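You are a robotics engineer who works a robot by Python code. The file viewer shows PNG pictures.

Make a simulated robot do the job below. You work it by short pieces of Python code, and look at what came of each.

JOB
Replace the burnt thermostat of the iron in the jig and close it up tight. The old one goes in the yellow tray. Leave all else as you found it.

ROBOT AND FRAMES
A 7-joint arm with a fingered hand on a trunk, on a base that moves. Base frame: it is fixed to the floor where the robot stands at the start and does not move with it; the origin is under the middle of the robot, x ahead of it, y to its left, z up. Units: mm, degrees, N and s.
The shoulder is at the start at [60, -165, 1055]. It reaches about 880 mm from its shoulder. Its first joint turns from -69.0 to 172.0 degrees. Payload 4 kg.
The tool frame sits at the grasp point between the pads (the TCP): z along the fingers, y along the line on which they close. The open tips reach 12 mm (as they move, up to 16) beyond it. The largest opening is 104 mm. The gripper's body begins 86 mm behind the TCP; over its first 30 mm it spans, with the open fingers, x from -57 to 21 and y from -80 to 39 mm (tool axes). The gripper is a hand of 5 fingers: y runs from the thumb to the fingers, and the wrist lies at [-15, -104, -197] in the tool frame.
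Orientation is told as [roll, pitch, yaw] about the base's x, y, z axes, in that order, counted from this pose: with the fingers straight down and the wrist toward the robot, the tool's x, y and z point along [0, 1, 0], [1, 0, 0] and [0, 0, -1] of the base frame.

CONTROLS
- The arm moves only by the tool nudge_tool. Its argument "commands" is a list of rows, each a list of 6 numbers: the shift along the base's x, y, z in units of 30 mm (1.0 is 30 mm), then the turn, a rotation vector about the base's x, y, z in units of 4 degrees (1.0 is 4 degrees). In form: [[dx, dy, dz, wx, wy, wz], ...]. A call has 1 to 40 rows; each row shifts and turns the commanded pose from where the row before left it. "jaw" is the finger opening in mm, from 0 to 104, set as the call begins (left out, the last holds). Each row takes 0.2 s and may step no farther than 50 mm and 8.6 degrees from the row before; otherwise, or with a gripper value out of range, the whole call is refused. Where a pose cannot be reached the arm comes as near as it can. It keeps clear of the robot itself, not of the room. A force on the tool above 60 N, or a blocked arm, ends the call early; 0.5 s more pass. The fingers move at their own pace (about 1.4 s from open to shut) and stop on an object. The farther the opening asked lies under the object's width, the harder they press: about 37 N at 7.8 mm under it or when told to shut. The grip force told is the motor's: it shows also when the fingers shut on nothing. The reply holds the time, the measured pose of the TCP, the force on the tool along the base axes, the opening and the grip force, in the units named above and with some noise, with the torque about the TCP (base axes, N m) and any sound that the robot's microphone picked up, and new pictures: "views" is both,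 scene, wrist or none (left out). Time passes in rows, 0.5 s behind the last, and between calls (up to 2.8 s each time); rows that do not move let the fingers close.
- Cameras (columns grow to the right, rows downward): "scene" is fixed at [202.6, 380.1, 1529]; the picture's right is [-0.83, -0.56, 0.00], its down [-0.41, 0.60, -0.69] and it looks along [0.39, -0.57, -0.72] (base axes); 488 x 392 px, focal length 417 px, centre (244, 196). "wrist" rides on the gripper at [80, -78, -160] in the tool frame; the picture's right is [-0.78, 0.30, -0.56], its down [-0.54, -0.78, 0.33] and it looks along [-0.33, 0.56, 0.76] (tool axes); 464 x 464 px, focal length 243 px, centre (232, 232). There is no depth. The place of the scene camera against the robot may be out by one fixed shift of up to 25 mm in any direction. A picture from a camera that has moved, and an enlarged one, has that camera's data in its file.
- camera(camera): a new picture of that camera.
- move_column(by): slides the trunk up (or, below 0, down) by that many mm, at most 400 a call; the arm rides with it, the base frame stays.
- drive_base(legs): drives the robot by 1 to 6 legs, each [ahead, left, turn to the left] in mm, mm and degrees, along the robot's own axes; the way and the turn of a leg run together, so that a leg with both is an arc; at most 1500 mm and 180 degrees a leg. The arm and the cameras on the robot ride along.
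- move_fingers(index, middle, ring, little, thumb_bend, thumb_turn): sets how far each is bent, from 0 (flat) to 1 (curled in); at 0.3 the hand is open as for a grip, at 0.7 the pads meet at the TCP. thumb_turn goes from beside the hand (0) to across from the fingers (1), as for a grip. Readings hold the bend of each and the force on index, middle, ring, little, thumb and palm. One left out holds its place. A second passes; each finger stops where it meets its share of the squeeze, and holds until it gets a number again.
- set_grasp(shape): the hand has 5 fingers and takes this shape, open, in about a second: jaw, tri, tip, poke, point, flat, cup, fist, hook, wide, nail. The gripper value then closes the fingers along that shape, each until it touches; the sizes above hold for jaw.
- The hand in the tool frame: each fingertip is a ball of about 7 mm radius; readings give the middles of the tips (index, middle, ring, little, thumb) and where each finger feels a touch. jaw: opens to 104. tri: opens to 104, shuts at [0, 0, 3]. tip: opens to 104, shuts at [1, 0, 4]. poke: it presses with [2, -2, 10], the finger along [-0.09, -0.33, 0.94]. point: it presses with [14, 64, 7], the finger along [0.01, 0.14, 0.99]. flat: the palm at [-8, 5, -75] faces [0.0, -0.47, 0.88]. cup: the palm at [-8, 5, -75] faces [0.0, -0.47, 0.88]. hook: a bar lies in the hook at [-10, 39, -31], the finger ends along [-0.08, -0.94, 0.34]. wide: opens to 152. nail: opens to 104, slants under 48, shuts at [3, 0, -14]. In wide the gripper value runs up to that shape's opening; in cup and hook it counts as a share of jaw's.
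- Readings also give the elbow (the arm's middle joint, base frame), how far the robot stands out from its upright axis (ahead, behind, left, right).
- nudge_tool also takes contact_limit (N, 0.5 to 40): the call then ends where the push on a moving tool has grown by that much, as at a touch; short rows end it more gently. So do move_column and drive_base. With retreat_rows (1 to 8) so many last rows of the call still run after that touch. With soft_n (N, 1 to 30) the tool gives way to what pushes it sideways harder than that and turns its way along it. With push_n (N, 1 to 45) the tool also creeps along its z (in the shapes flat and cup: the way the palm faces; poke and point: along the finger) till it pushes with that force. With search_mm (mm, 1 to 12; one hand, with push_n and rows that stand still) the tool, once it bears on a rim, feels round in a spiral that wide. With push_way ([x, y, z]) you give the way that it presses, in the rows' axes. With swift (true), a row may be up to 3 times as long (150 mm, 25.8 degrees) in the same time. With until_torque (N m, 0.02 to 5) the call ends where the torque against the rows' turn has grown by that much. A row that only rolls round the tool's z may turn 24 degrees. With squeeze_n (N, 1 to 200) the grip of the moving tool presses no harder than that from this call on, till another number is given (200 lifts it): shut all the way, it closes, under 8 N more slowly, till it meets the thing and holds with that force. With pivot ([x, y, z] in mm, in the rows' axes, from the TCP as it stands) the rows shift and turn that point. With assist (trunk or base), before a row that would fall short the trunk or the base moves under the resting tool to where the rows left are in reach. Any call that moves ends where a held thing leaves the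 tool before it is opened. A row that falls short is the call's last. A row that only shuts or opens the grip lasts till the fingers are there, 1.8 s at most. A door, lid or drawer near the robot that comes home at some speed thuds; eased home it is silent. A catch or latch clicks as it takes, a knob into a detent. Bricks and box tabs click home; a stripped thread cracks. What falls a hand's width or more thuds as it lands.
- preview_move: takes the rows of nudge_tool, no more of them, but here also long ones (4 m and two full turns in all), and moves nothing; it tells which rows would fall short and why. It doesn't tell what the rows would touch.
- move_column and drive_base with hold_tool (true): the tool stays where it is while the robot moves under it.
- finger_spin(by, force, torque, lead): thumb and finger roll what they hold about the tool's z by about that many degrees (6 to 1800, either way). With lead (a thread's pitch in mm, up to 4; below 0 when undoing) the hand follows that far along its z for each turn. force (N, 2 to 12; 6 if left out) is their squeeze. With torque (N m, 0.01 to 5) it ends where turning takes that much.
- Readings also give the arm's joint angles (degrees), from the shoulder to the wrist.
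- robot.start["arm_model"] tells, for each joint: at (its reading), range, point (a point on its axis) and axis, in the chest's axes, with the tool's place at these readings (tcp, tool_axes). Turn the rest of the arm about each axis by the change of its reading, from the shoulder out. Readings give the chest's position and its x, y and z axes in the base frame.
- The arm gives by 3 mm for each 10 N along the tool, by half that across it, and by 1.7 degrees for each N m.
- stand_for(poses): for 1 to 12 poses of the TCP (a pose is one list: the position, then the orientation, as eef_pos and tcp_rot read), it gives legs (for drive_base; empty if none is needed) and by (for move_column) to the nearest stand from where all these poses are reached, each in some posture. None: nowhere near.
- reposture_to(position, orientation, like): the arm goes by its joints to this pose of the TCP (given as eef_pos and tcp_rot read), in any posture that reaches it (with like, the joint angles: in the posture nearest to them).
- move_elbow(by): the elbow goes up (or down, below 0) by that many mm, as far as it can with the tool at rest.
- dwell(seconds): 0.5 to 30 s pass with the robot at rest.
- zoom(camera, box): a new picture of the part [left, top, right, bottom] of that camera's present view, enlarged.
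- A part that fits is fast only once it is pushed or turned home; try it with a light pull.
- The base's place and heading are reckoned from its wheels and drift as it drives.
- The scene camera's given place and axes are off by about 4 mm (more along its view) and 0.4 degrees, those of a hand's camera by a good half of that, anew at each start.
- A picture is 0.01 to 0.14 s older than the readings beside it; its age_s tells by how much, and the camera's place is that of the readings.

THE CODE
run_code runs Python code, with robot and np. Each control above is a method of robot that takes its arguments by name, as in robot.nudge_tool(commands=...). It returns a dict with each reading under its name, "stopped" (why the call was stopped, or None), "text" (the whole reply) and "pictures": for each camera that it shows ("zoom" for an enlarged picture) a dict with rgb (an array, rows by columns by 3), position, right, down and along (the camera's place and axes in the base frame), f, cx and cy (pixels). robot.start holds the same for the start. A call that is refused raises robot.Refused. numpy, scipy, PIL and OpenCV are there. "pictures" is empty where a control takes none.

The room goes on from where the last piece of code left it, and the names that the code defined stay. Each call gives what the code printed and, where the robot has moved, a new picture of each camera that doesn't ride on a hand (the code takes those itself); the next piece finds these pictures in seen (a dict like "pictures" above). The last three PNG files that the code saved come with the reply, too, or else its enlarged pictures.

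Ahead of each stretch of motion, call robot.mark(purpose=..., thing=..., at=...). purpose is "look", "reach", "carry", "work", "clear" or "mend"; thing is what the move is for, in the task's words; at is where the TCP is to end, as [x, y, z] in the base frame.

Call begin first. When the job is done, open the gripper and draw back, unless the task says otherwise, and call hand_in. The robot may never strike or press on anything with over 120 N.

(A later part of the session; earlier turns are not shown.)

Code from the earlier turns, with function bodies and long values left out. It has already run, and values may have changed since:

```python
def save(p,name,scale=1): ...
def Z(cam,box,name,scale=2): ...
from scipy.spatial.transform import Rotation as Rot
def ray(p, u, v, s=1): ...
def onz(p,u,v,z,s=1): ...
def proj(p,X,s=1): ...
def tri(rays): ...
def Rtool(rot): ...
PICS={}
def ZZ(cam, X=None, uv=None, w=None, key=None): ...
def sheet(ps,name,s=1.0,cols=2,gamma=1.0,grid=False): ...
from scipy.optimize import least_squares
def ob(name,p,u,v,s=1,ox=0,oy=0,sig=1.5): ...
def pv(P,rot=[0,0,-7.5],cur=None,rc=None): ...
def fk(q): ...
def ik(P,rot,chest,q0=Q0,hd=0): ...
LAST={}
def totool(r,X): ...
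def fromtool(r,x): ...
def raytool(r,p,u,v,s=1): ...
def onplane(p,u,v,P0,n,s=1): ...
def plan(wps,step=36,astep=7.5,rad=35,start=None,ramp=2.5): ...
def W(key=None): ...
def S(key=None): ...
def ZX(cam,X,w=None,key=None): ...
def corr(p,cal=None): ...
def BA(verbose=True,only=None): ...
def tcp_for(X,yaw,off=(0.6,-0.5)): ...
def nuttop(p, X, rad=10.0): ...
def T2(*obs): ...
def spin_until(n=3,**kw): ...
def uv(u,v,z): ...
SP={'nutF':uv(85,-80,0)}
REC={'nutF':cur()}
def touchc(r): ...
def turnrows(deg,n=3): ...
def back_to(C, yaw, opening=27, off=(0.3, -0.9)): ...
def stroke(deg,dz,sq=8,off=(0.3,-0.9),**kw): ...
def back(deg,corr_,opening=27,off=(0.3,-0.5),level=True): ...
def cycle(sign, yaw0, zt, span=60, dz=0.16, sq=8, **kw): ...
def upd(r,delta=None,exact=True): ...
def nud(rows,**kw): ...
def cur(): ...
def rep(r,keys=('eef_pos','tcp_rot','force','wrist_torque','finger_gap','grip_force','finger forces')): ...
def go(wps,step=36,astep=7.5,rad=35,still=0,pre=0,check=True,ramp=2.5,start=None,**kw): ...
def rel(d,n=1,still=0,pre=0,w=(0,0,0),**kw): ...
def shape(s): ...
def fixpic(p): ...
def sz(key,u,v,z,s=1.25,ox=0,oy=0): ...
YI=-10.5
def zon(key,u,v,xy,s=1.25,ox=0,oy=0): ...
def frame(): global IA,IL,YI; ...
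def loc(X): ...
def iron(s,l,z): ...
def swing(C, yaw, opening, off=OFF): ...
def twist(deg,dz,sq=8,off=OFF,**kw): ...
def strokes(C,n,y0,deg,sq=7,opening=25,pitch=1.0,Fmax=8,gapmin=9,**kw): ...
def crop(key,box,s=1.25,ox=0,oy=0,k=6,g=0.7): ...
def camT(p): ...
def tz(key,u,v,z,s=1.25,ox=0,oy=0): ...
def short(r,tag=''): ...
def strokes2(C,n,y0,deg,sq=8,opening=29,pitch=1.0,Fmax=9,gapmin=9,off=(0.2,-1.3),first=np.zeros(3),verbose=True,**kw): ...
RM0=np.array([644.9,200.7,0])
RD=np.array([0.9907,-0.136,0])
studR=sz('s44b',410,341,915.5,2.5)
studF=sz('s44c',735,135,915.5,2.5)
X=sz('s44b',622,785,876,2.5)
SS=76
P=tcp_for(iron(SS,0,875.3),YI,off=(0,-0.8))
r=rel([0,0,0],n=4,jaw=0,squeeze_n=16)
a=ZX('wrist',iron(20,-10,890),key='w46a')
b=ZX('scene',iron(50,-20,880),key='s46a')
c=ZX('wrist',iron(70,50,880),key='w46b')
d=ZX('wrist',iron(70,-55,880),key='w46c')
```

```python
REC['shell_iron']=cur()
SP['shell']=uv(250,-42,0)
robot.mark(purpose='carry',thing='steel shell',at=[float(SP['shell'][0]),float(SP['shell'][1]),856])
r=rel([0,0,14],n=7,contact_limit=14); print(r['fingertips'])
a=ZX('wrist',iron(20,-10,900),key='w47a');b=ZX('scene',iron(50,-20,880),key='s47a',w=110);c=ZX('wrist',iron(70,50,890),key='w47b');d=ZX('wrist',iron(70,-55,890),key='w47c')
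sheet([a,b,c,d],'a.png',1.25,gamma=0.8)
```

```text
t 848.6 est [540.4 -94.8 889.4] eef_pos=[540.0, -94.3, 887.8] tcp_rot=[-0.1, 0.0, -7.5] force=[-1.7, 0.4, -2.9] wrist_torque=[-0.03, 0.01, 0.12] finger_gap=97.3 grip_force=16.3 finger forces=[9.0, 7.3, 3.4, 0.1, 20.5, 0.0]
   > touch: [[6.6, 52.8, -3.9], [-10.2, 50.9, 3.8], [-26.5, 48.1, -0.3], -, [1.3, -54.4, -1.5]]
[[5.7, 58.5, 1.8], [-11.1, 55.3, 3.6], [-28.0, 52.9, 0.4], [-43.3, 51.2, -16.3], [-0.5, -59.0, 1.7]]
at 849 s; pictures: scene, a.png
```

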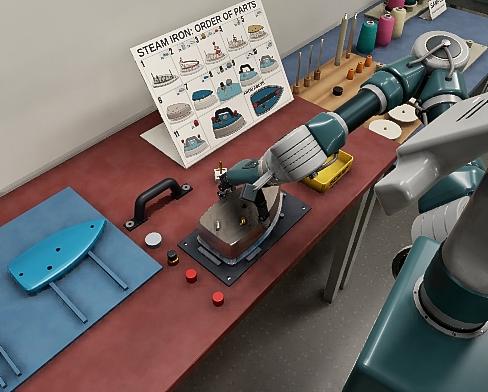

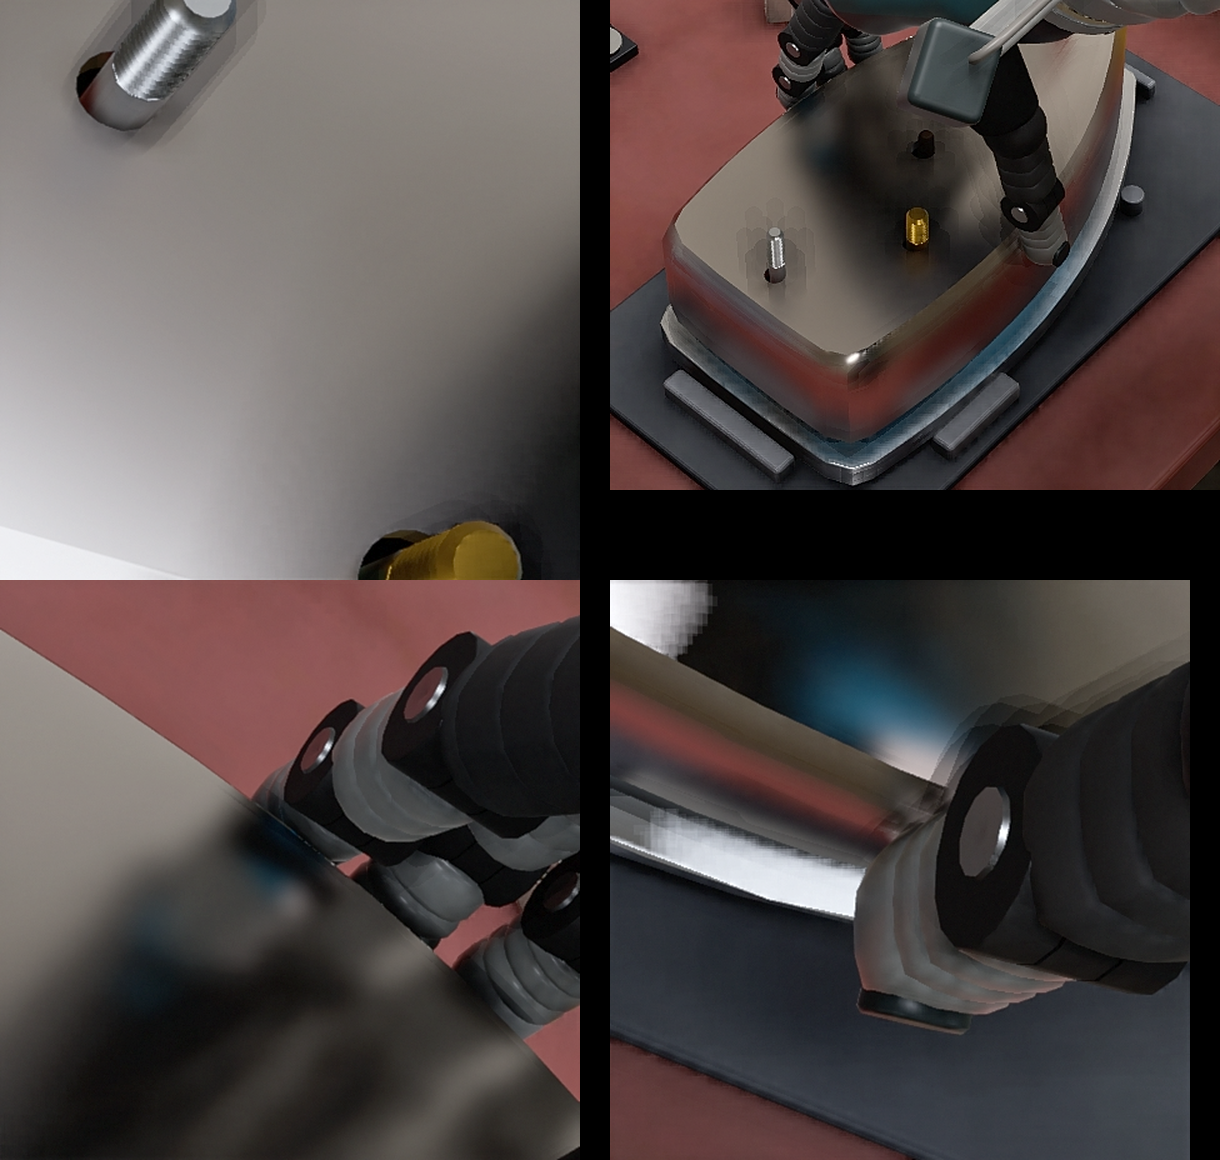

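```python
rows=[[-0.25/30,0,3/30,0,0,0.25/4]]*2+[[0,0,4/30,0,0,0]]*17
r=rep(nud(rows,contact_limit=6)); print(r['fingertips'])
a=ZX('wrist',cur()[:3]+[0,45,0],key='w48a',w=220);b=ZX('scene',iron(60,0,900),key='s48a',w=130)
sheet([a,b],'a.png',1.25,gamma=0.8)
```

```text
t 852.9 est [540.2 -94.4 963.3] eef_pos=[540.6, -93.9, 963.2] tcp_rot=[-0.1, 0.0, -7.5] force=[0.0, 0.7, -1.3] wrist_torque=[-0.01, 0.01, 0.0] finger_gap=97.5 grip_force=16.4 finger forces=[8.4, 6.3, 3.8, 0.0, 17.7, 0.0]
   > touch: [[6.5, 53.3, -2.7], [-10.9, 49.6, 4.2], [-26.4, 47.7, 0.5], -, [0.8, -54.2, -0.7]]
[[5.7, 58.5, 1.8], [-10.1, 55.0, 3.7], [-26.4, 52.1, 0.0], [-43.3, 51.2, -16.3], [0.3, -60.3, 1.4]]
at 853 s; pictures: scene, a.png
```

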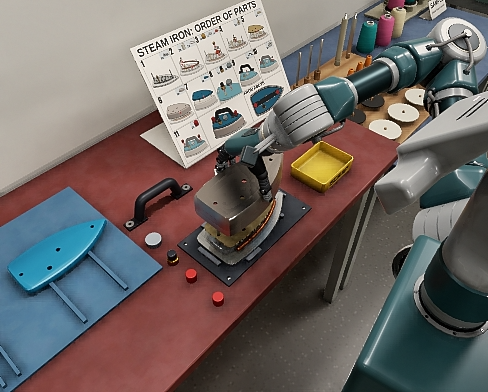

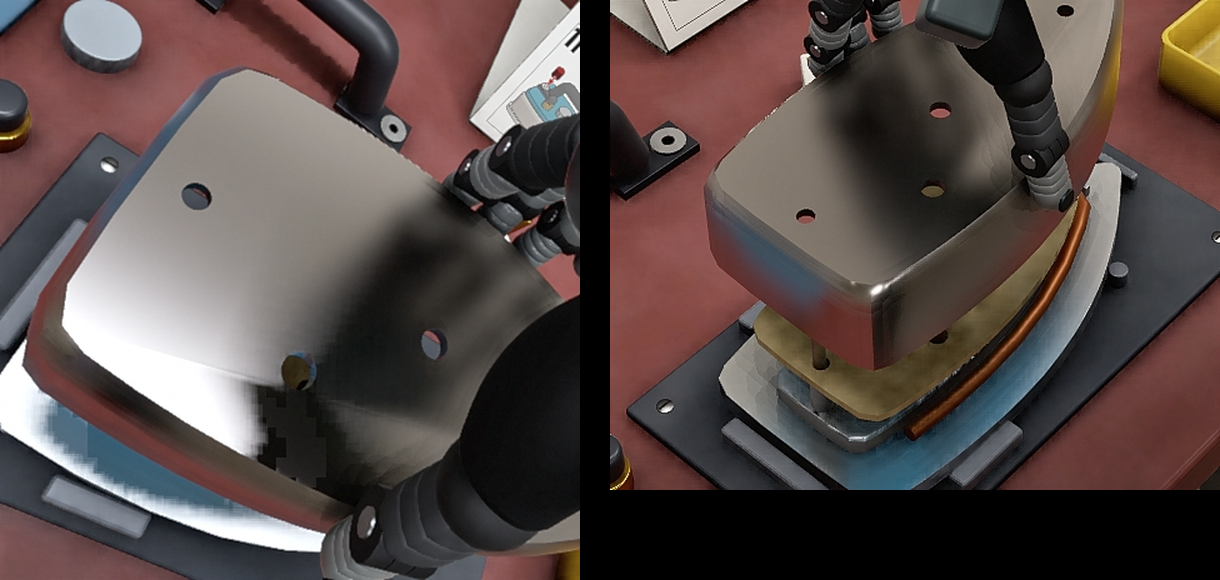

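```python
P=SP['shell']; c=cur()
r=go([[c[0],c[1],975,c[5]],[P[0],P[1]-20,965,c[5]],[P[0],P[1],910,c[5]],[P[0],P[1],866,c[5]]],rad=[10,45,15],step=30,ramp=3.5)
r=rel([0,0,-16],n=8,contact_limit=3.5)
a=ZX('wrist',cur()[:3]+[0,45,0],key='w49a',w=220);b=ZX('scene',cur()[:3],key='s49a',w=140)
sheet([a,b],'a.png',1.25,gamma=0.8)
```

```text
t 856.8 est [545.2 237.9 865.8] eef_pos=[545.4, 238.3, 865.8] tcp_rot=[0.1, -0.3, -7.2] force=[0.3, -0.4, -2.6] wrist_torque=[-0.02, 0.01, 0.02] finger_gap=92.4 grip_force=16.7 finger forces=[9.0, 5.9, 3.6, 0.0, 17.9, 0.0]
   > touch: [[7.3, 52.5, -2.8], [-10.6, 50.5, 3.8], [-27.5, 47.2, 0.8], -, [1.3, -54.9, -1.3]]
t 858.3 est [542.2 235.4 861.1] eef_pos=[542.2, 235.4, 861.1] tcp_rot=[0.1, -0.1, -7.1] force=[0.3, -0.2, -0.2] wrist_torque=[0.02, 0.08, 0.01] finger_gap=92.4 grip_force=16.1 finger forces=[9.3, 6.0, 3.7, 0.1, 17.9, 0.1]
   > touch: [[6.8, 51.4, -2.9], [-10.2, 50.7, 4.0], [-26.9, 47.6, 0.7], -, [0.3, -55.0, -1.0]]
   > stopped in row 5: the force on the tool changed by as much as was asked; the commanded pose now lies on the row's line, as far along as the tool got
at 858 s; pictures: scene, a.png
```

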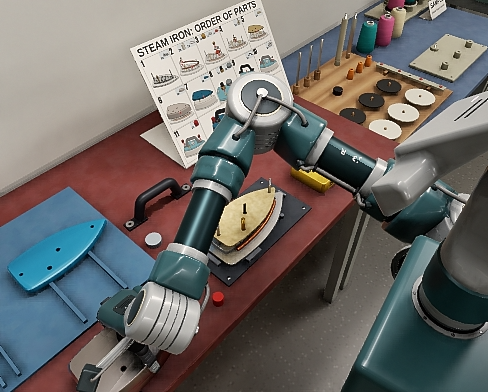

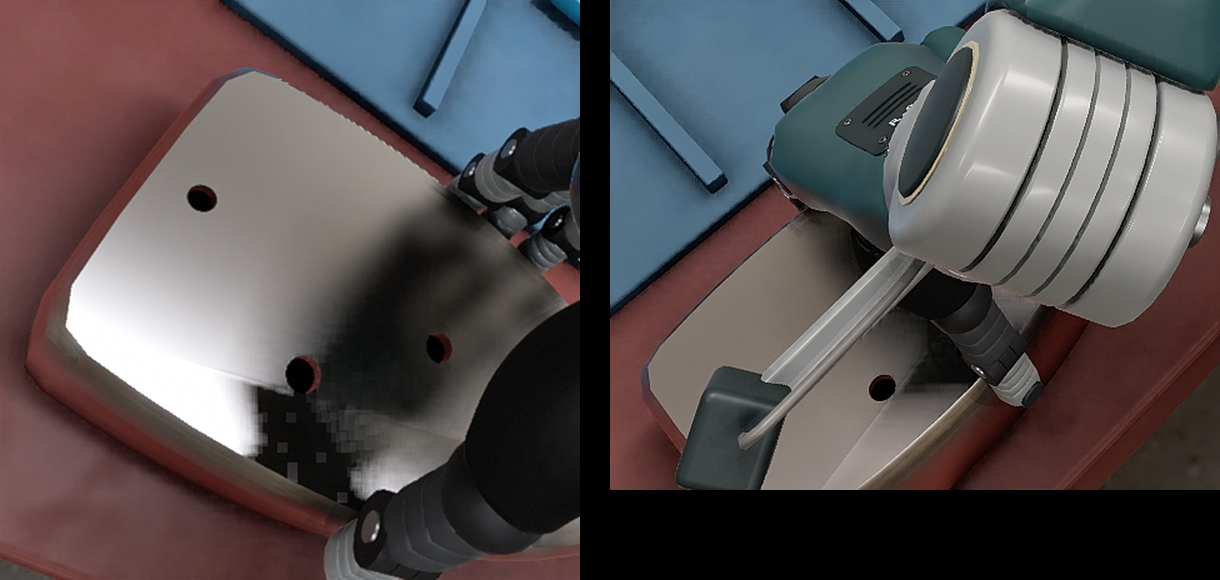

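```python
r=rel([0,0,-2.2],n=2,contact_limit=6)
REC['shell']=cur()
robot.mark(purpose='clear',thing='steel shell',at=[543,236,910])
r=rel([0,0,0],n=2,jaw=124)
a=ZX('wrist',cur()[:3]+[0,45,0],key='w50a',w=220)
robot.mark(purpose='reach',thing='tan insulating plate',at=[540,-93,870])
c=cur(); P=tcp_for(iron(74,0,935),YI,off=(0,-0.6))
r=go([[c[0],c[1],950,YI],[P[0],P[1],960,YI],[*P,YI]],rad=[40,15],jaw=104)
b=ZX('scene',iron(60,0,865),key='s50a',w=120); sheet([b],'a.png',2.5,gamma=0.8)
sheet([ZX('wrist',iron(50,0,865),key='w50b',w=200)],'b.png',2.3,gamma=0.8)
sheet([ZX('scene',iron(25,-10,865),key='s50b')],'c.png',2.5,gamma=0.8)
```

```text
t 859.1 est [543.2 235.3 859.6] eef_pos=[544.1, 235.2, 860.2] tcp_rot=[0.1, 0.0, -7.1] force=[1.2, 0.1, 3.0] wrist_torque=[0.04, 0.2, -0.02] finger_gap=92.4 grip_force=16.2 finger forces=[9.3, 6.1, 3.8, 0.0, 18.3, 0.0]
   > touch: [[7.0, 52.1, -3.1], [-10.2, 49.7, 3.6], [-26.6, 46.3, -0.4], -, [0.9, -55.4, -1.6]]
t 861.4 est [543.5 235.4 859.8] eef_pos=[543.9, 235.5, 860.2] tcp_rot=[0.2, 0.2, -7.2] force=[0.0, -0.4, -0.5] wrist_torque=[0.03, 0.02, 0.01] finger_gap=124.1 grip_force=0.1 finger forces=[0.0, 0.0, 0.0, 0.0, 0.0, 0.0]
   > mean force: [0.21, 0.08, 0.04]
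t 864.5 est [540.4 -92.3 933.8] eef_pos=[539.9, -92.5, 932.3] tcp_rot=[-0.2, -0.1, -7.5] force=[0.8, 0.1, -0.1] wrist_torque=[0.01, 0.01, -0.01] finger_gap=103.6 grip_force=0.1 finger forces=[0.0, 0.0, 0.1, 0.1, 0.1, 0.0]
at 865 s; pictures: scene, a.png, b.png, c.png
```

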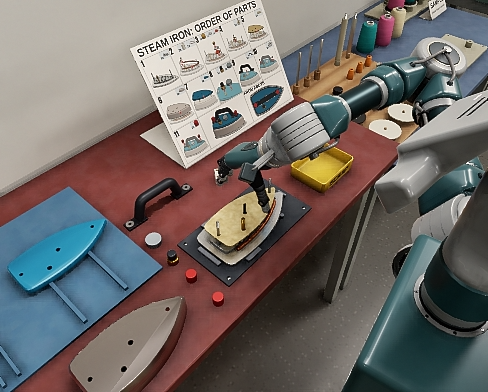

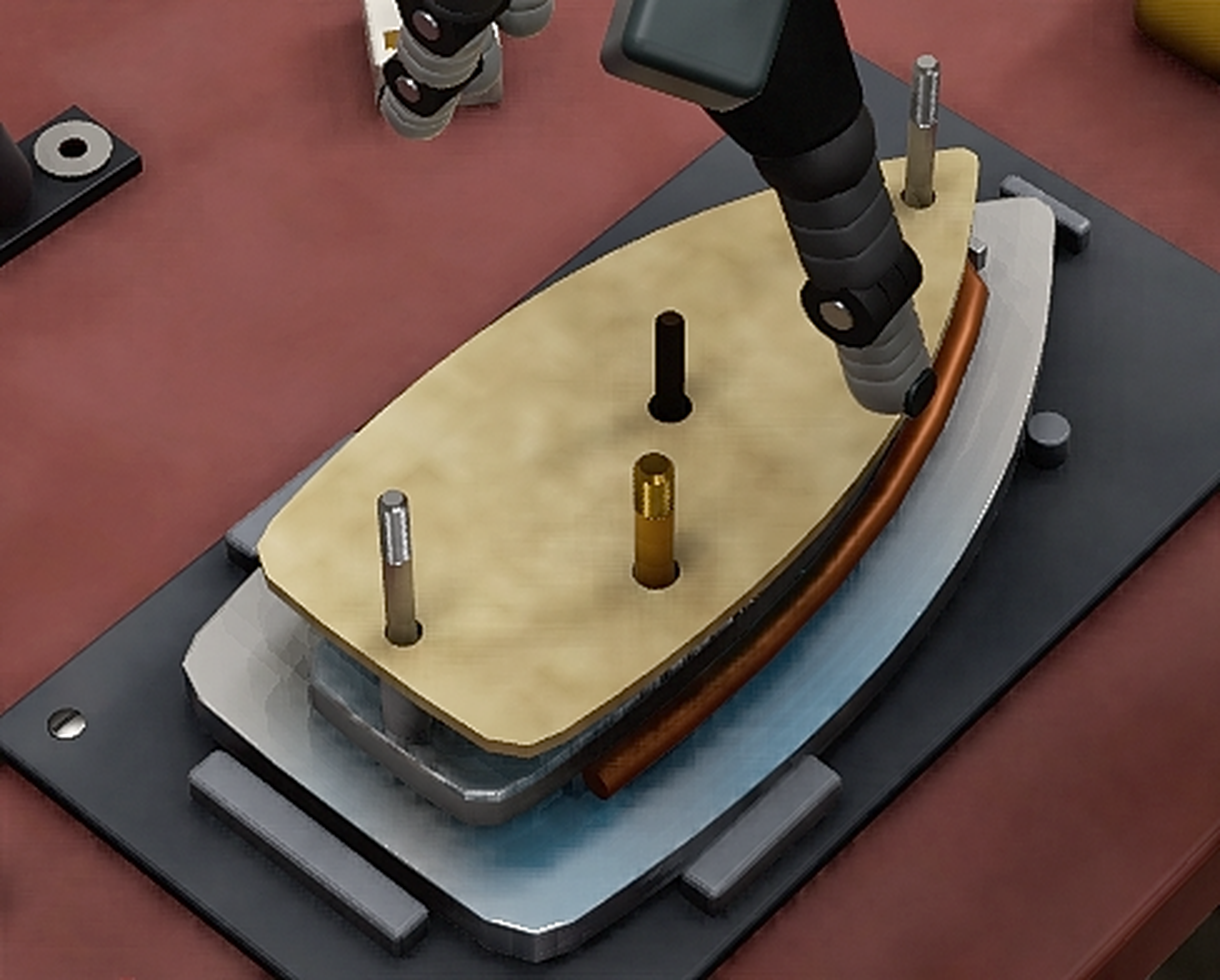

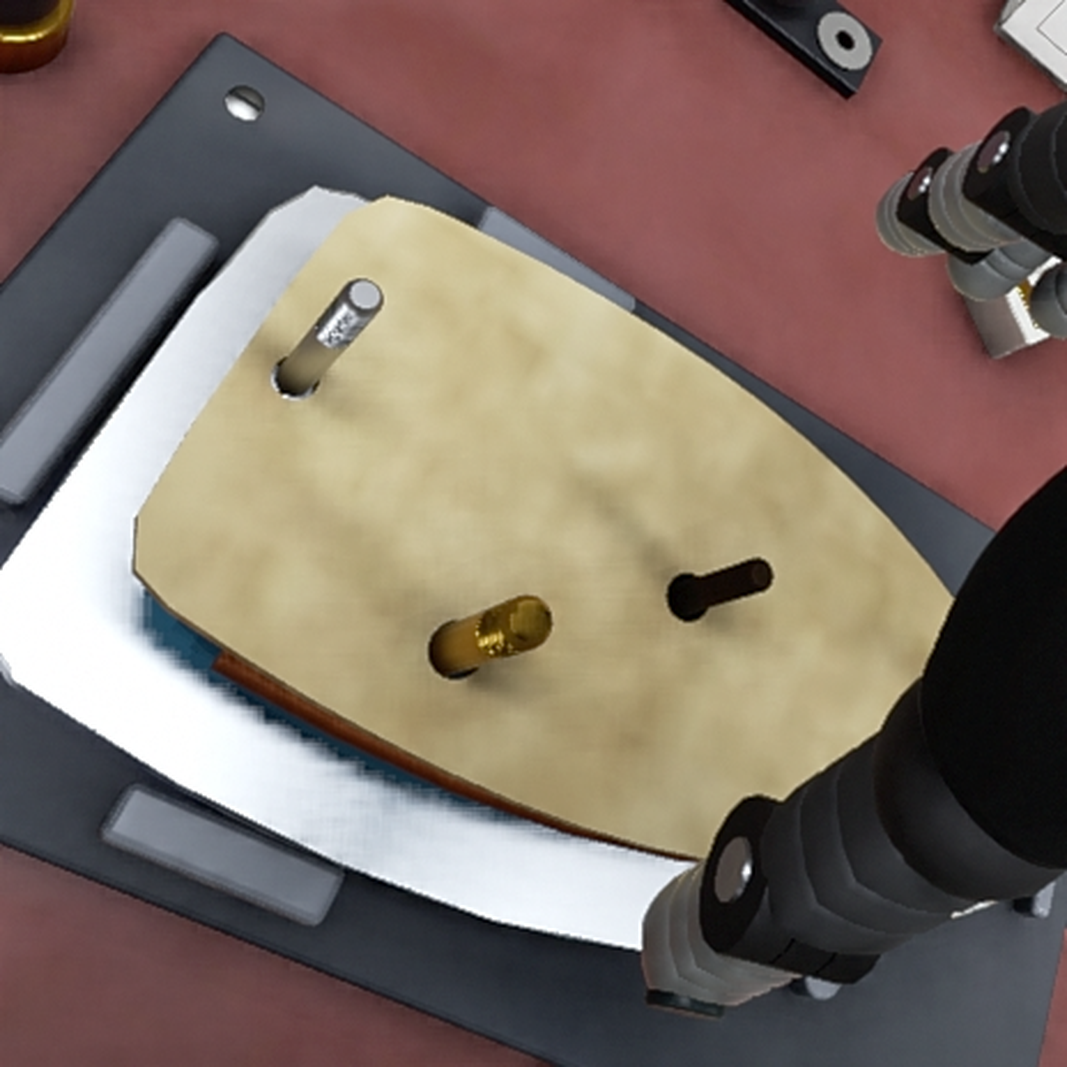

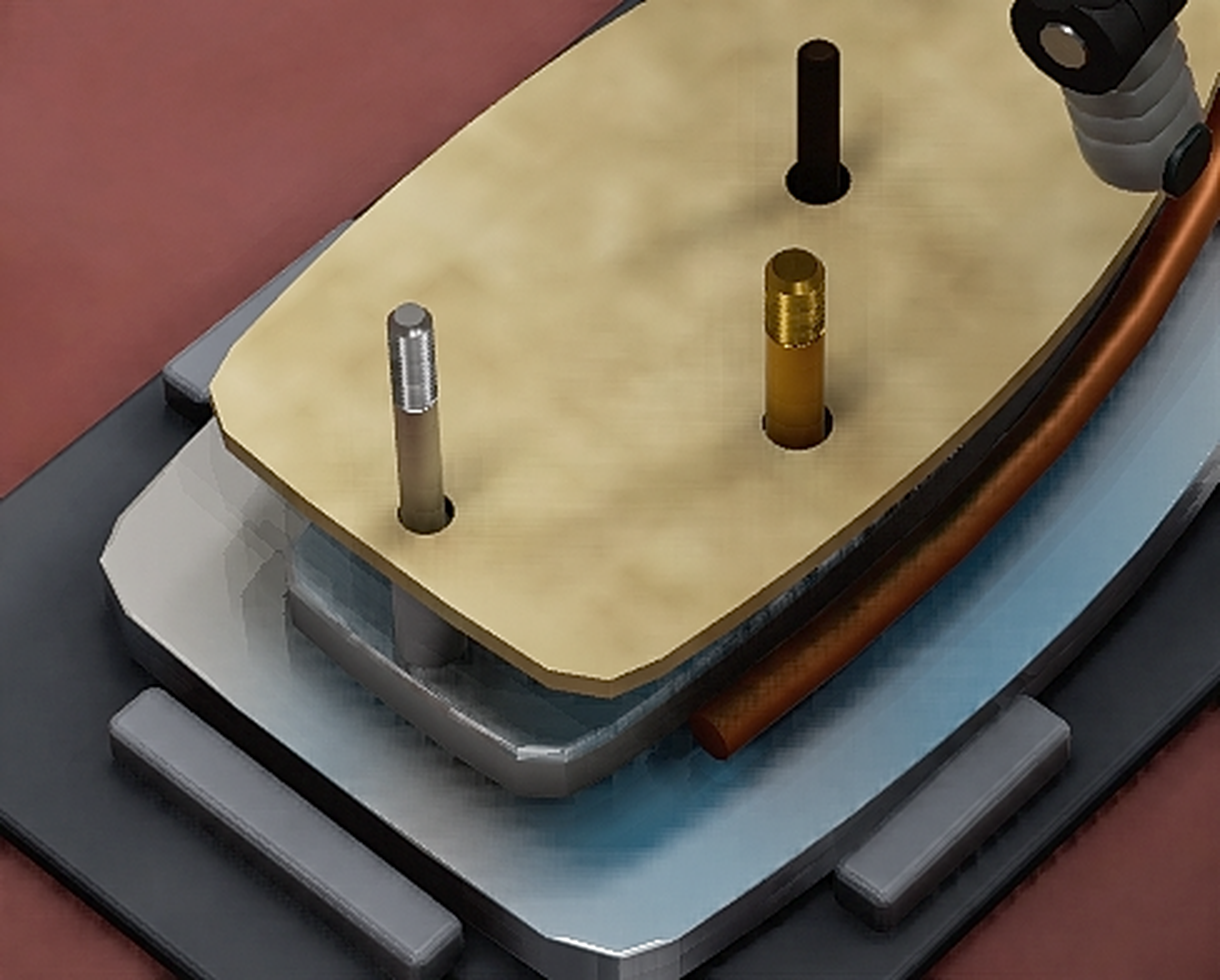

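```python
studR=sz('s50b',410,316,915.5,2.5); studF=sz('s50a',927,62,915.5,2.5); frame(); print(studR,studF,YI)
print('plate top',zon('s50b',426,512,studR,2.5),zon('s50a',919,196,studF,2.5),zon('s50b',797,423,iron(43.7,-26.8,0),2.5),zon('s50b',818,180,iron(78,0,0),2.5))
zp=876.6
for n,(k,u,v) in {'c':('s50b',610,680),'n1':('s50b',860,512),'n2':('s50b',1040,350),'n3':('s50b',1130,230),'far':('s50b',400,185),'far2':('s50b',560,55),'far3':('s50a',640,236),'rear':('s50b',390,565),'nose':('s50a',972,150)}.items(): print(n,loc(sz(k,u,v,zp,2.5)))
X=sz('s50b',610,680,zp,2.5); print(zon('s50b',611,697,X,2.5))
print('wrist',sz('w50b',365,295,915.5,2.3),loc(sz('w50b',296,378,zp,2.3)),loc(sz('w50b',689,596,zp,2.3)),loc(sz('w50b',800,440,zp,2.3)),loc(sz('w50b',480,795,zp,2.3)))
print(LAST['r']['fingertips'])
```

```text
[550.1 -18.8 915.5] [ 528.6 -175.4  915.5] -7.793912900870262
plate top [549.9 -18.9 875.4] [ 528.5 -175.5  875.7] [517.5 -58.5 875.9] [539.4 -96.1 875.6]
c [ -4.4 -37.7 876.6]
n1 [ 37.7 -43.5 876.6]
n2 [ 74.6 -43.3 876.6]
n3 [ 99.2 -38.6 876.6]
far [ 38.3  41.8 876.6]
far2 [ 70.7  42.  876.6]
far3 [109.   35.9 876.6]
rear [ -9.9  -3.5 876.6]
nose [175.8  -0.3 876.6]
[513.3  -9.4 873. ]
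wrist [550.5 -19.4 915.5] [  0.5  -0.6 876.6] [ 78.    0.1 876.6] [ 87.3  39.3 876.6] [ 58.2 -44.5 876.6]
[[5.8, 56.6, 3.1], [-11.5, 59.5, 3.7], [-27.1, 59.8, 1.6], [-42.7, 54.5, -18.5], [0.1, -59.1, 2.3]]
at 865 s; pictures: none, as the robot has not moved
```

```python
P=tcp_for(iron(74,0,875.6),YI,off=(0,-1.2))
r=go([[P[0],P[1],900,YI],[*P,YI]],step=13,rad=5,contact_limit=4,jaw=100)
r=rel([0,0,0],n=4,jaw=0,squeeze_n=9); print(r['fingertips'])
a=ZX('wrist',iron(45,0,875),key='w51a',w=200);b=ZX('scene',iron(50,-10,875),key='s51a');c=ZX('wrist',iron(75,43,875),key='w51b');d=ZX('wrist',iron(70,-43,875),key='w51c')
sheet([a,b,c,d],'a.png',1.25,gamma=0.8)
```

```text
t 867.5 est [541.9 -91.9 875.4] eef_pos=[542.7, -91.4, 875.1] tcp_rot=[-0.1, 0.1, -8.0] force=[1.0, -0.1, -0.1] wrist_torque=[-0.01, 0.03, 0.04] finger_gap=100.7 grip_force=0.2 finger forces=[0.0, 0.1, 0.0, 0.0, 0.0, 0.0]
t 869.1 est [542.1 -92.1 875.6] eef_pos=[542.6, -92.6, 876.0] tcp_rot=[-0.1, 0.1, -8.0] force=[-1.8, 0.3, -0.3] wrist_torque=[0.02, -0.01, 0.05] finger_gap=87.2 grip_force=8.4 finger forces=[0.9, 3.1, 0.0, 0.0, 5.8, 0.0]
   > mean force: [-0.1, 0.27, 0.07]
   > touch: [[7.4, 41.5, -1.0], [-10.0, 40.1, 1.7], -, -, [0.3, -43.7, 0.6]]
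[[6.2, 48.7, 5.1], [-10.8, 44.3, 3.6], [-27.1, 44.1, -0.9], [-40.4, 41.9, -11.2], [0.1, -50.6, 3.9]]
at 869 s; pictures: scene, a.png
```

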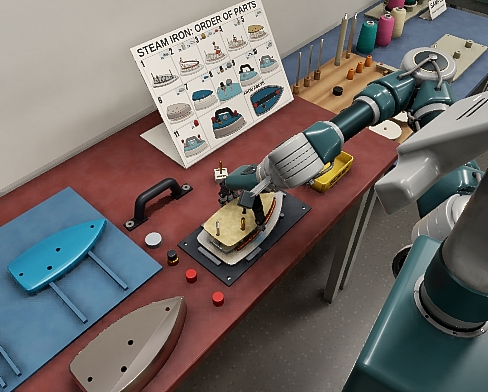

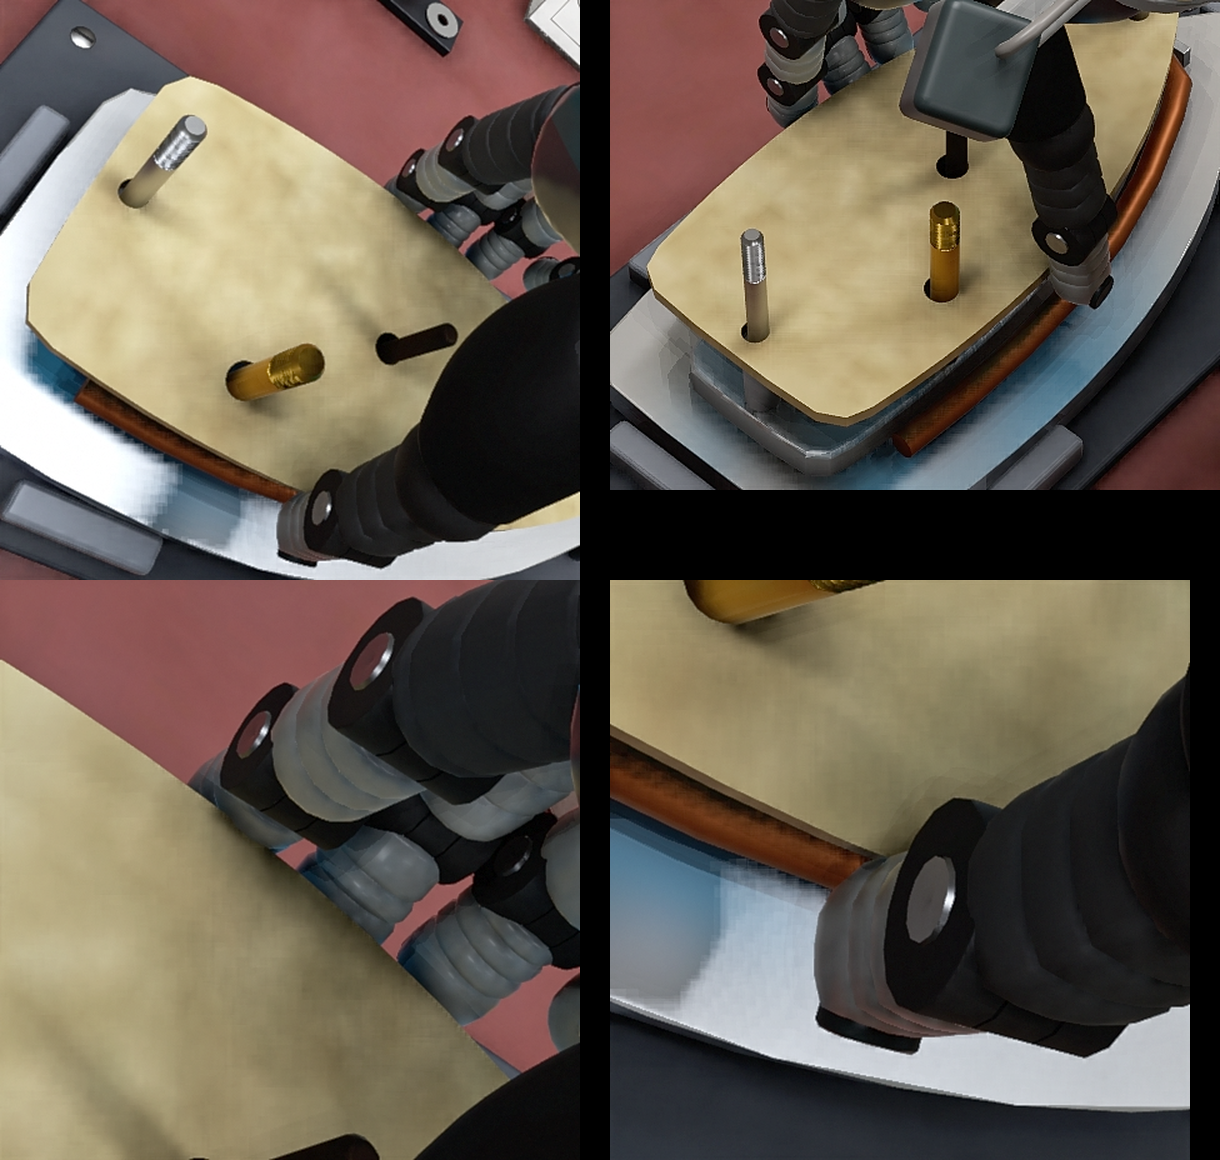

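```python
SP['plate']=RM0+RD*38
robot.mark(purpose='carry',thing='tan insulating plate',at=[float(SP['plate'][0]),float(SP['plate'][1]),840])
r=rep(nud([[-0.8/30,0,0,0,0,0],[0]*6,[0]*6]+[[0,0,2/30,0,0,0]]*6,jaw=0,squeeze_n=11,contact_limit=5)); print(r['fingertips'])
a=ZX('wrist',iron(45,0,887),key='w52a',w=200);b=ZX('scene',iron(50,-10,875),key='s52a');c=ZX('wrist',iron(75,43,887),key='w52b');d=ZX('wrist',iron(70,-43,887),key='w52c')
sheet([a,b,c,d],'a.png',1.25,gamma=0.8)
```

```text
t 871.3 est [541.2 -92.2 887.4] eef_pos=[541.0, -92.4, 887.0] tcp_rot=[0.0, 0.1, -8.1] force=[-0.5, -0.3, -1.1] wrist_torque=[0.05, -0.02, 0.05] finger_gap=83.1 grip_force=11.4 finger forces=[3.1, 4.3, 0.3, 0.0, 7.9, 0.0]
   > touch: [[5.4, 41.1, -1.4], [-11.2, 41.2, -1.9], [-26.2, 38.3, -4.3], -, [-0.2, -43.2, 1.1]]
[[6.7, 46.8, 5.0], [-10.9, 41.8, 3.4], [-26.7, 42.5, 0.4], [-42.8, 43.9, -12.7], [-1.3, -48.7, 3.9]]
at 871 s; pictures: scene, a.png
```

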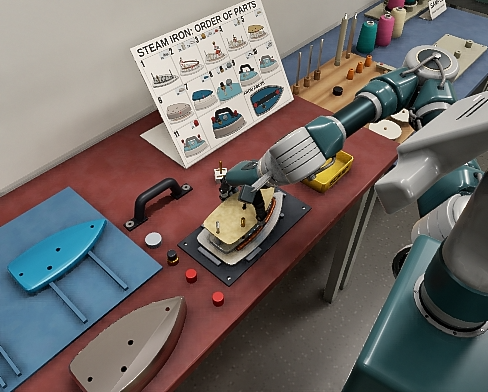

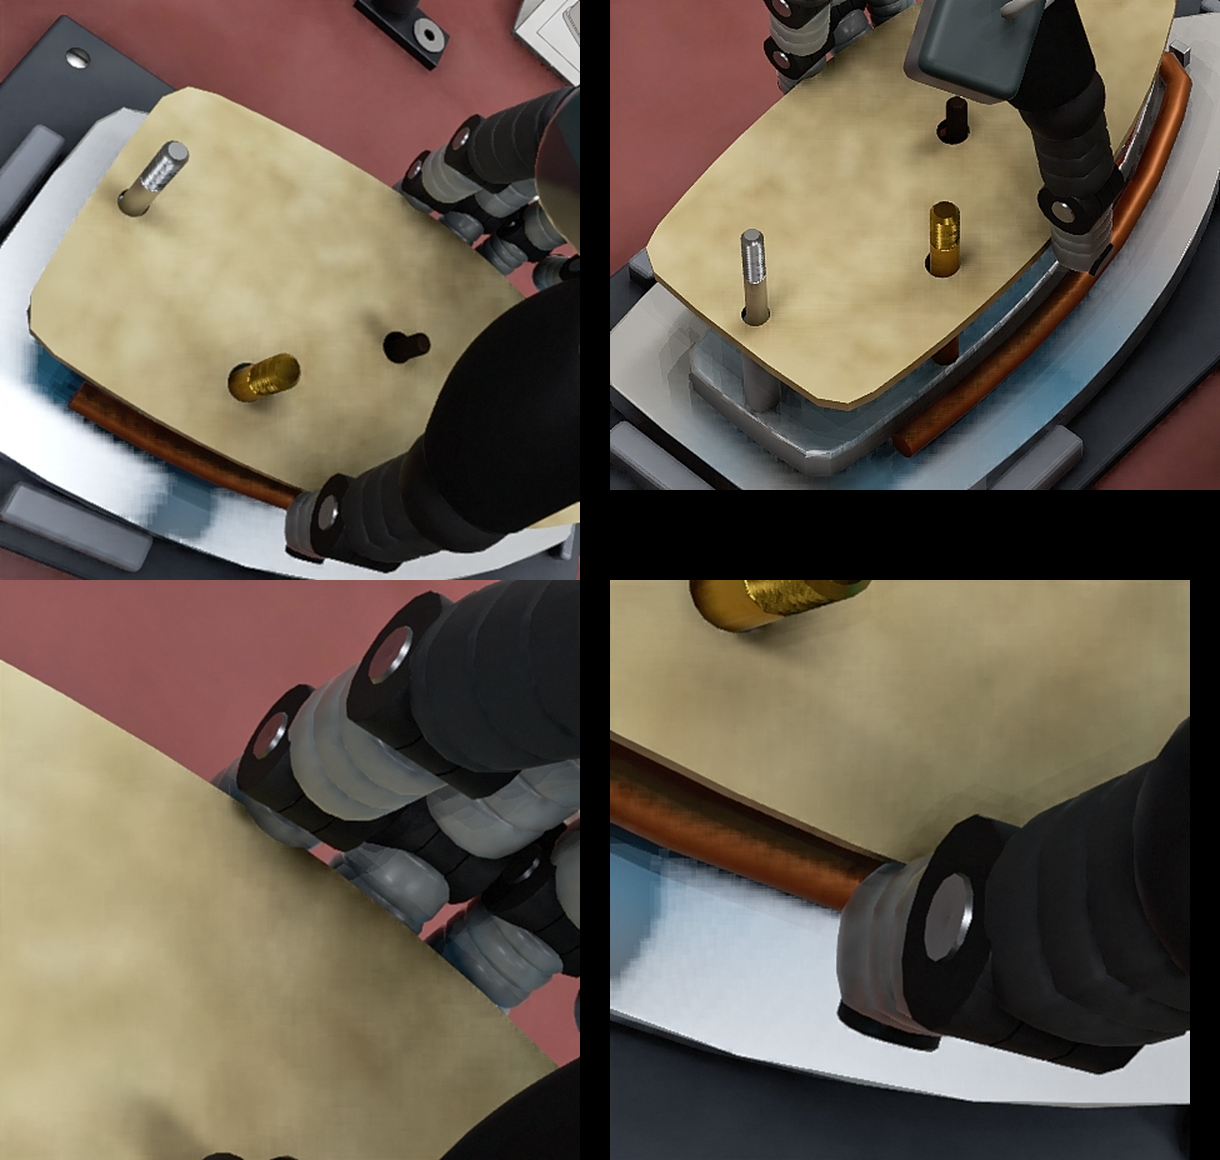

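```python
r=rel([0,0,20],n=10,contact_limit=3); print(r['fingertips'])
a=ZX('wrist',iron(45,0,905),key='w53a',w=200);b=ZX('scene',iron(60,-10,895),key='s53a',w=110)
sheet([a,b],'a.png',1.25,gamma=0.8)
```

```text
t 873.7 est [541.2 -92.4 907.4] eef_pos=[541.2, -93.1, 907.4] tcp_rot=[-0.1, 0.1, -8.0] force=[-1.9, 1.4, -1.3] wrist_torque=[0.02, -0.01, -0.01] finger_gap=79.9 grip_force=10.7 finger forces=[4.5, 1.9, 0.1, 0.1, 8.6, 0.0]
   > touch: [[8.6, 42.5, -2.8], [-10.7, 40.7, -6.8], -, -, [-0.2, -41.7, 0.0]]
[[7.1, 46.8, 5.0], [-11.3, 38.1, 3.4], [-27.2, 40.0, 0.3], [-42.5, 42.1, -12.3], [0.3, -48.5, 4.4]]
at 874 s; pictures: scene, a.png
```

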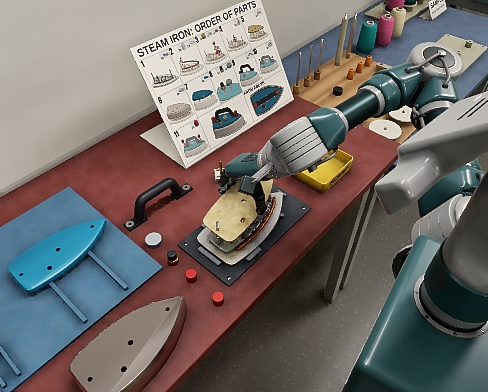

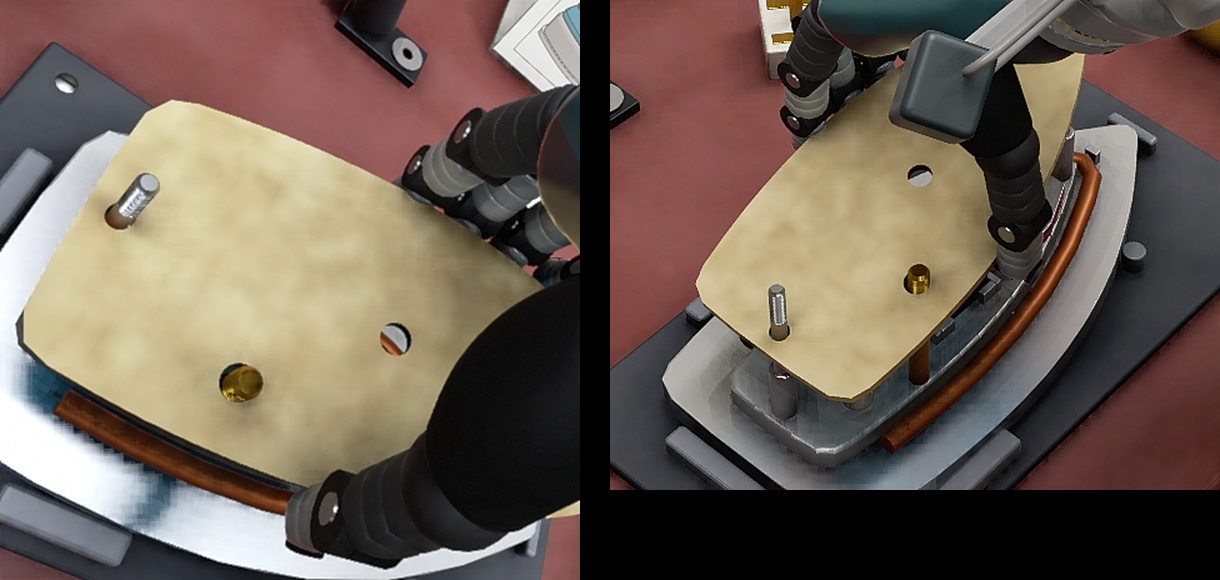

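```python
HOLES={'R':(0,0),'T':(43.7,-26.8),'S':(78,0),'F':(157.8,0)}
def fitpose(obs,z0,prior=None,sig=(1.0,3.0)):
    # part frame: x toward nose, y to far side, z up; origin at rear hole on top face. obs: (hole,key,u,v,s,ox,oy)
    def pose(x): return Rot.from_euler('ZYX',x[3:],degrees=True).as_matrix(),x[:3]
    def f(x):
        R,t=pose(x); r=[]
        for h,k,u,v,s,ox,oy in obs:
            X=R@np.r_[HOLES[h],0][:3]+t if isinstance(h,str) else R@np.array(h)+t
            p=corr(PICS[k]); mm=((X-p['position'])@p['along'])/p['f']
            X2=X+(x0[6:9]*0)
            r+=list((proj(p,X)-np.array([u-ox,v-oy])/s)*mm/(0.25 if p['cam']=='scene' else 0.6))
        r+=list(x[4:6]/10)
        return np.array(r)
    x0=np.r_[studR[:2],z0,np.degrees(np.arctan2(IA[1],IA[0])),0,0,0,0,0]
    res=least_squares(f,x0[:6] if prior is None else prior); R,t=pose(res.x)
    print('yaw-iron',round(res.x[3]-x0[3],2),'pitch(nose down +)',round(res.x[4],2),'roll(far up +)',round(res.x[5],2),'rms',round(float(np.sqrt(np.mean(res.fun**2))),2))
    out={h:R@np.r_[HOLES[h],0]+t for h in HOLES}
    for h in out: print('  ',h,out[h],'rel',loc(out[h])-[*HOLES[h],0])
    return R,t,out
_=fitpose([('R','s53a',778,331,1.25,610,0),('T','s53a',917,283,1.25,610,0),('S','s53a',919,176,1.25,610,0),('R','w53a',121,216,1.25,0,0),('T','w53a',240,382,1.25,0,0),('S','w53a',395,339,1.25,0,0)],895)
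_=fitpose([('R','s52a',755,316,1.25,610,0),('T','s52a',942,265,1.25,610,0),('S','s52a',953,131,1.25,610,0),('R','w52a',134,203,1.25,0,0),('T','w52a',248,382,1.25,0,0),('S','w52a',400,347,1.25,0,0)],885)
```

```text
yaw-iron 1.34 pitch(nose down +) -13.16 roll(far up +) 4.79 rms 0.93
   R [550.4 -18.8 892.4] rel [ -0.    0.3 892.4]
   T [519.  -58.6 900.2] rel [ -0.    1.4 900.2]
   S [541.8 -94.3 910.2] rel [ -2.1   2.1 910.2]
   F [ 533.1 -171.5  928.4] rel [ -4.2   3.9 928.4]
yaw-iron -0.51 pitch(nose down +) -6.92 roll(far up +) 2.83 rms 0.89
   R [552.4 -20.6 879.1] rel [  1.5   2.5 879.1]
   T [519.6 -59.8 883.1] rel [  1.1   2.2 883.1]
   S [541.2 -97.2 888.5] rel [  0.9   1.8 888.5]
   F [ 529.8 -175.6  898.2] rel [  0.4   1.1 898.2]
at 874 s; pictures: none, as the robot has not moved
```

```python
robot.mark(purpose='mend',thing='tan insulating plate: level it off the stud',at=[540,-92,930])
r=rel([-1.3,0.2,7],n=6,w=IL*8,contact_limit=3.5); print(r['fingertips'])
a=ZX('wrist',iron(45,0,912),key='w54a',w=200);b=ZX('scene',iron(60,-10,895),key='s54a',w=110)
sheet([a,b],'a.png',1.25,gamma=0.8)
```

```text
t 875.5 est [539.8 -93.1 910.5] eef_pos=[539.8, -93.1, 910.5] tcp_rot=[6.5, 0.0, -7.7] force=[-0.6, 2.2, -1.8] wrist_torque=[-0.01, 0.0, 0.07] finger_gap=78.8 grip_force=10.8 finger forces=[6.0, 0.2, 0.1, 0.4, 8.0, 0.1]
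   > touch: [[7.1, 42.9, -2.9], [-7.5, 40.6, -10.4], -, [-42.0, 30.7, -26.9], [1.4, -42.4, 2.0]]
   > stopped in row 6: the force on the tool changed by as much as was asked; the commanded pose now lies on the row's line, as far along as the tool got
[[5.7, 46.8, 5.0], [-10.0, 35.6, 3.3], [-27.2, 40.0, 0.3], [-42.5, 42.1, -12.3], [-0.1, -47.0, 3.5]]
at 875 s; pictures: scene, a.png
```

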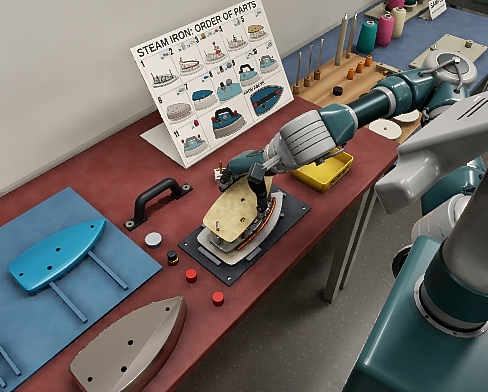

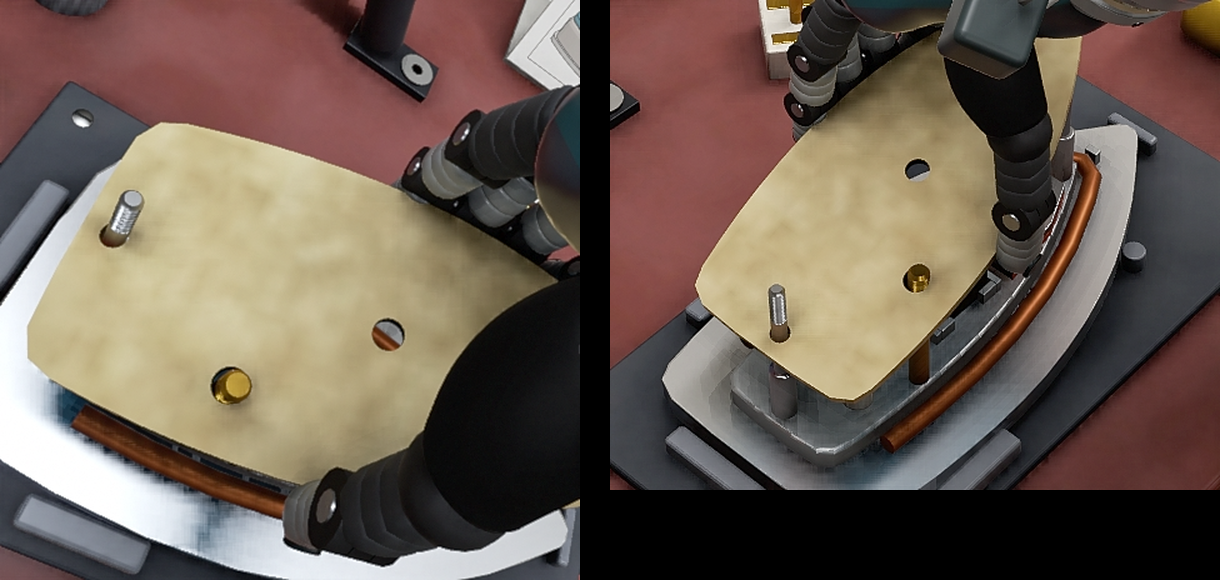

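```python
R_,t_,o_=fitpose([('R','s54a',779,332,1.25,610,0),('T','s54a',917,281,1.25,610,0),('S','s54a',917,170,1.25,610,0),('R','w54a',115,235,1.25,0,0),('T','w54a',231,386,1.25,0,0),('S','w54a',388,334,1.25,0,0)],895)
pv_=o_['R']-cur()[:3]
r=rep(nud([np.r_[np.array([0,0.7,0])/30/5,IL*4.5/4/5]]*5+[[0]*6]*2,pivot=[float(x) for x in pv_])); print(r['fingertips'])
a=ZX('wrist',iron(45,0,905),key='w55a',w=200);b=ZX('scene',iron(60,-10,895),key='s55a',w=110)
sheet([a,b],'a.png',1.25,gamma=0.8)
```

```text
yaw-iron 1.83 pitch(nose down +) -16.13 roll(far up +) 7.21 rms 0.78
   R [549.3 -17.8 893.6] rel [ -0.9  -0.9 893.6]
   T [518.4 -57.7 902.6] rel [ -0.8   0.7 902.6]
   S [541.5 -92.3 915.3] rel [ -4.    1.5 915.3]
   F [ 533.5 -168.6  937.5] rel [ -7.1   3.9 937.5]
t 876.9 est [540.8 -93.4 905.2] eef_pos=[541.8, -93.3, 905.8] tcp_rot=[11.2, 0.0, -8.2] force=[-2.9, 0.2, 0.1] wrist_torque=[0.02, 0.03, 0.04] finger_gap=78.8 grip_force=11.1 finger forces=[5.7, 0.5, 0.0, 0.6, 8.6, 0.0]
   > mean force: [-2.0, 0.4, 0.44]
   > touch: [[7.2, 43.0, -3.3], [-9.3, 40.7, -10.1], -, [-43.2, 31.7, -25.6], [-0.3, -41.2, 2.3]]
[[5.7, 46.8, 5.0], [-10.0, 35.6, 3.3], [-27.2, 40.0, 0.3], [-42.5, 42.1, -12.3], [0.0, -46.3, 4.1]]
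at 877 s; pictures: scene, a.png
```

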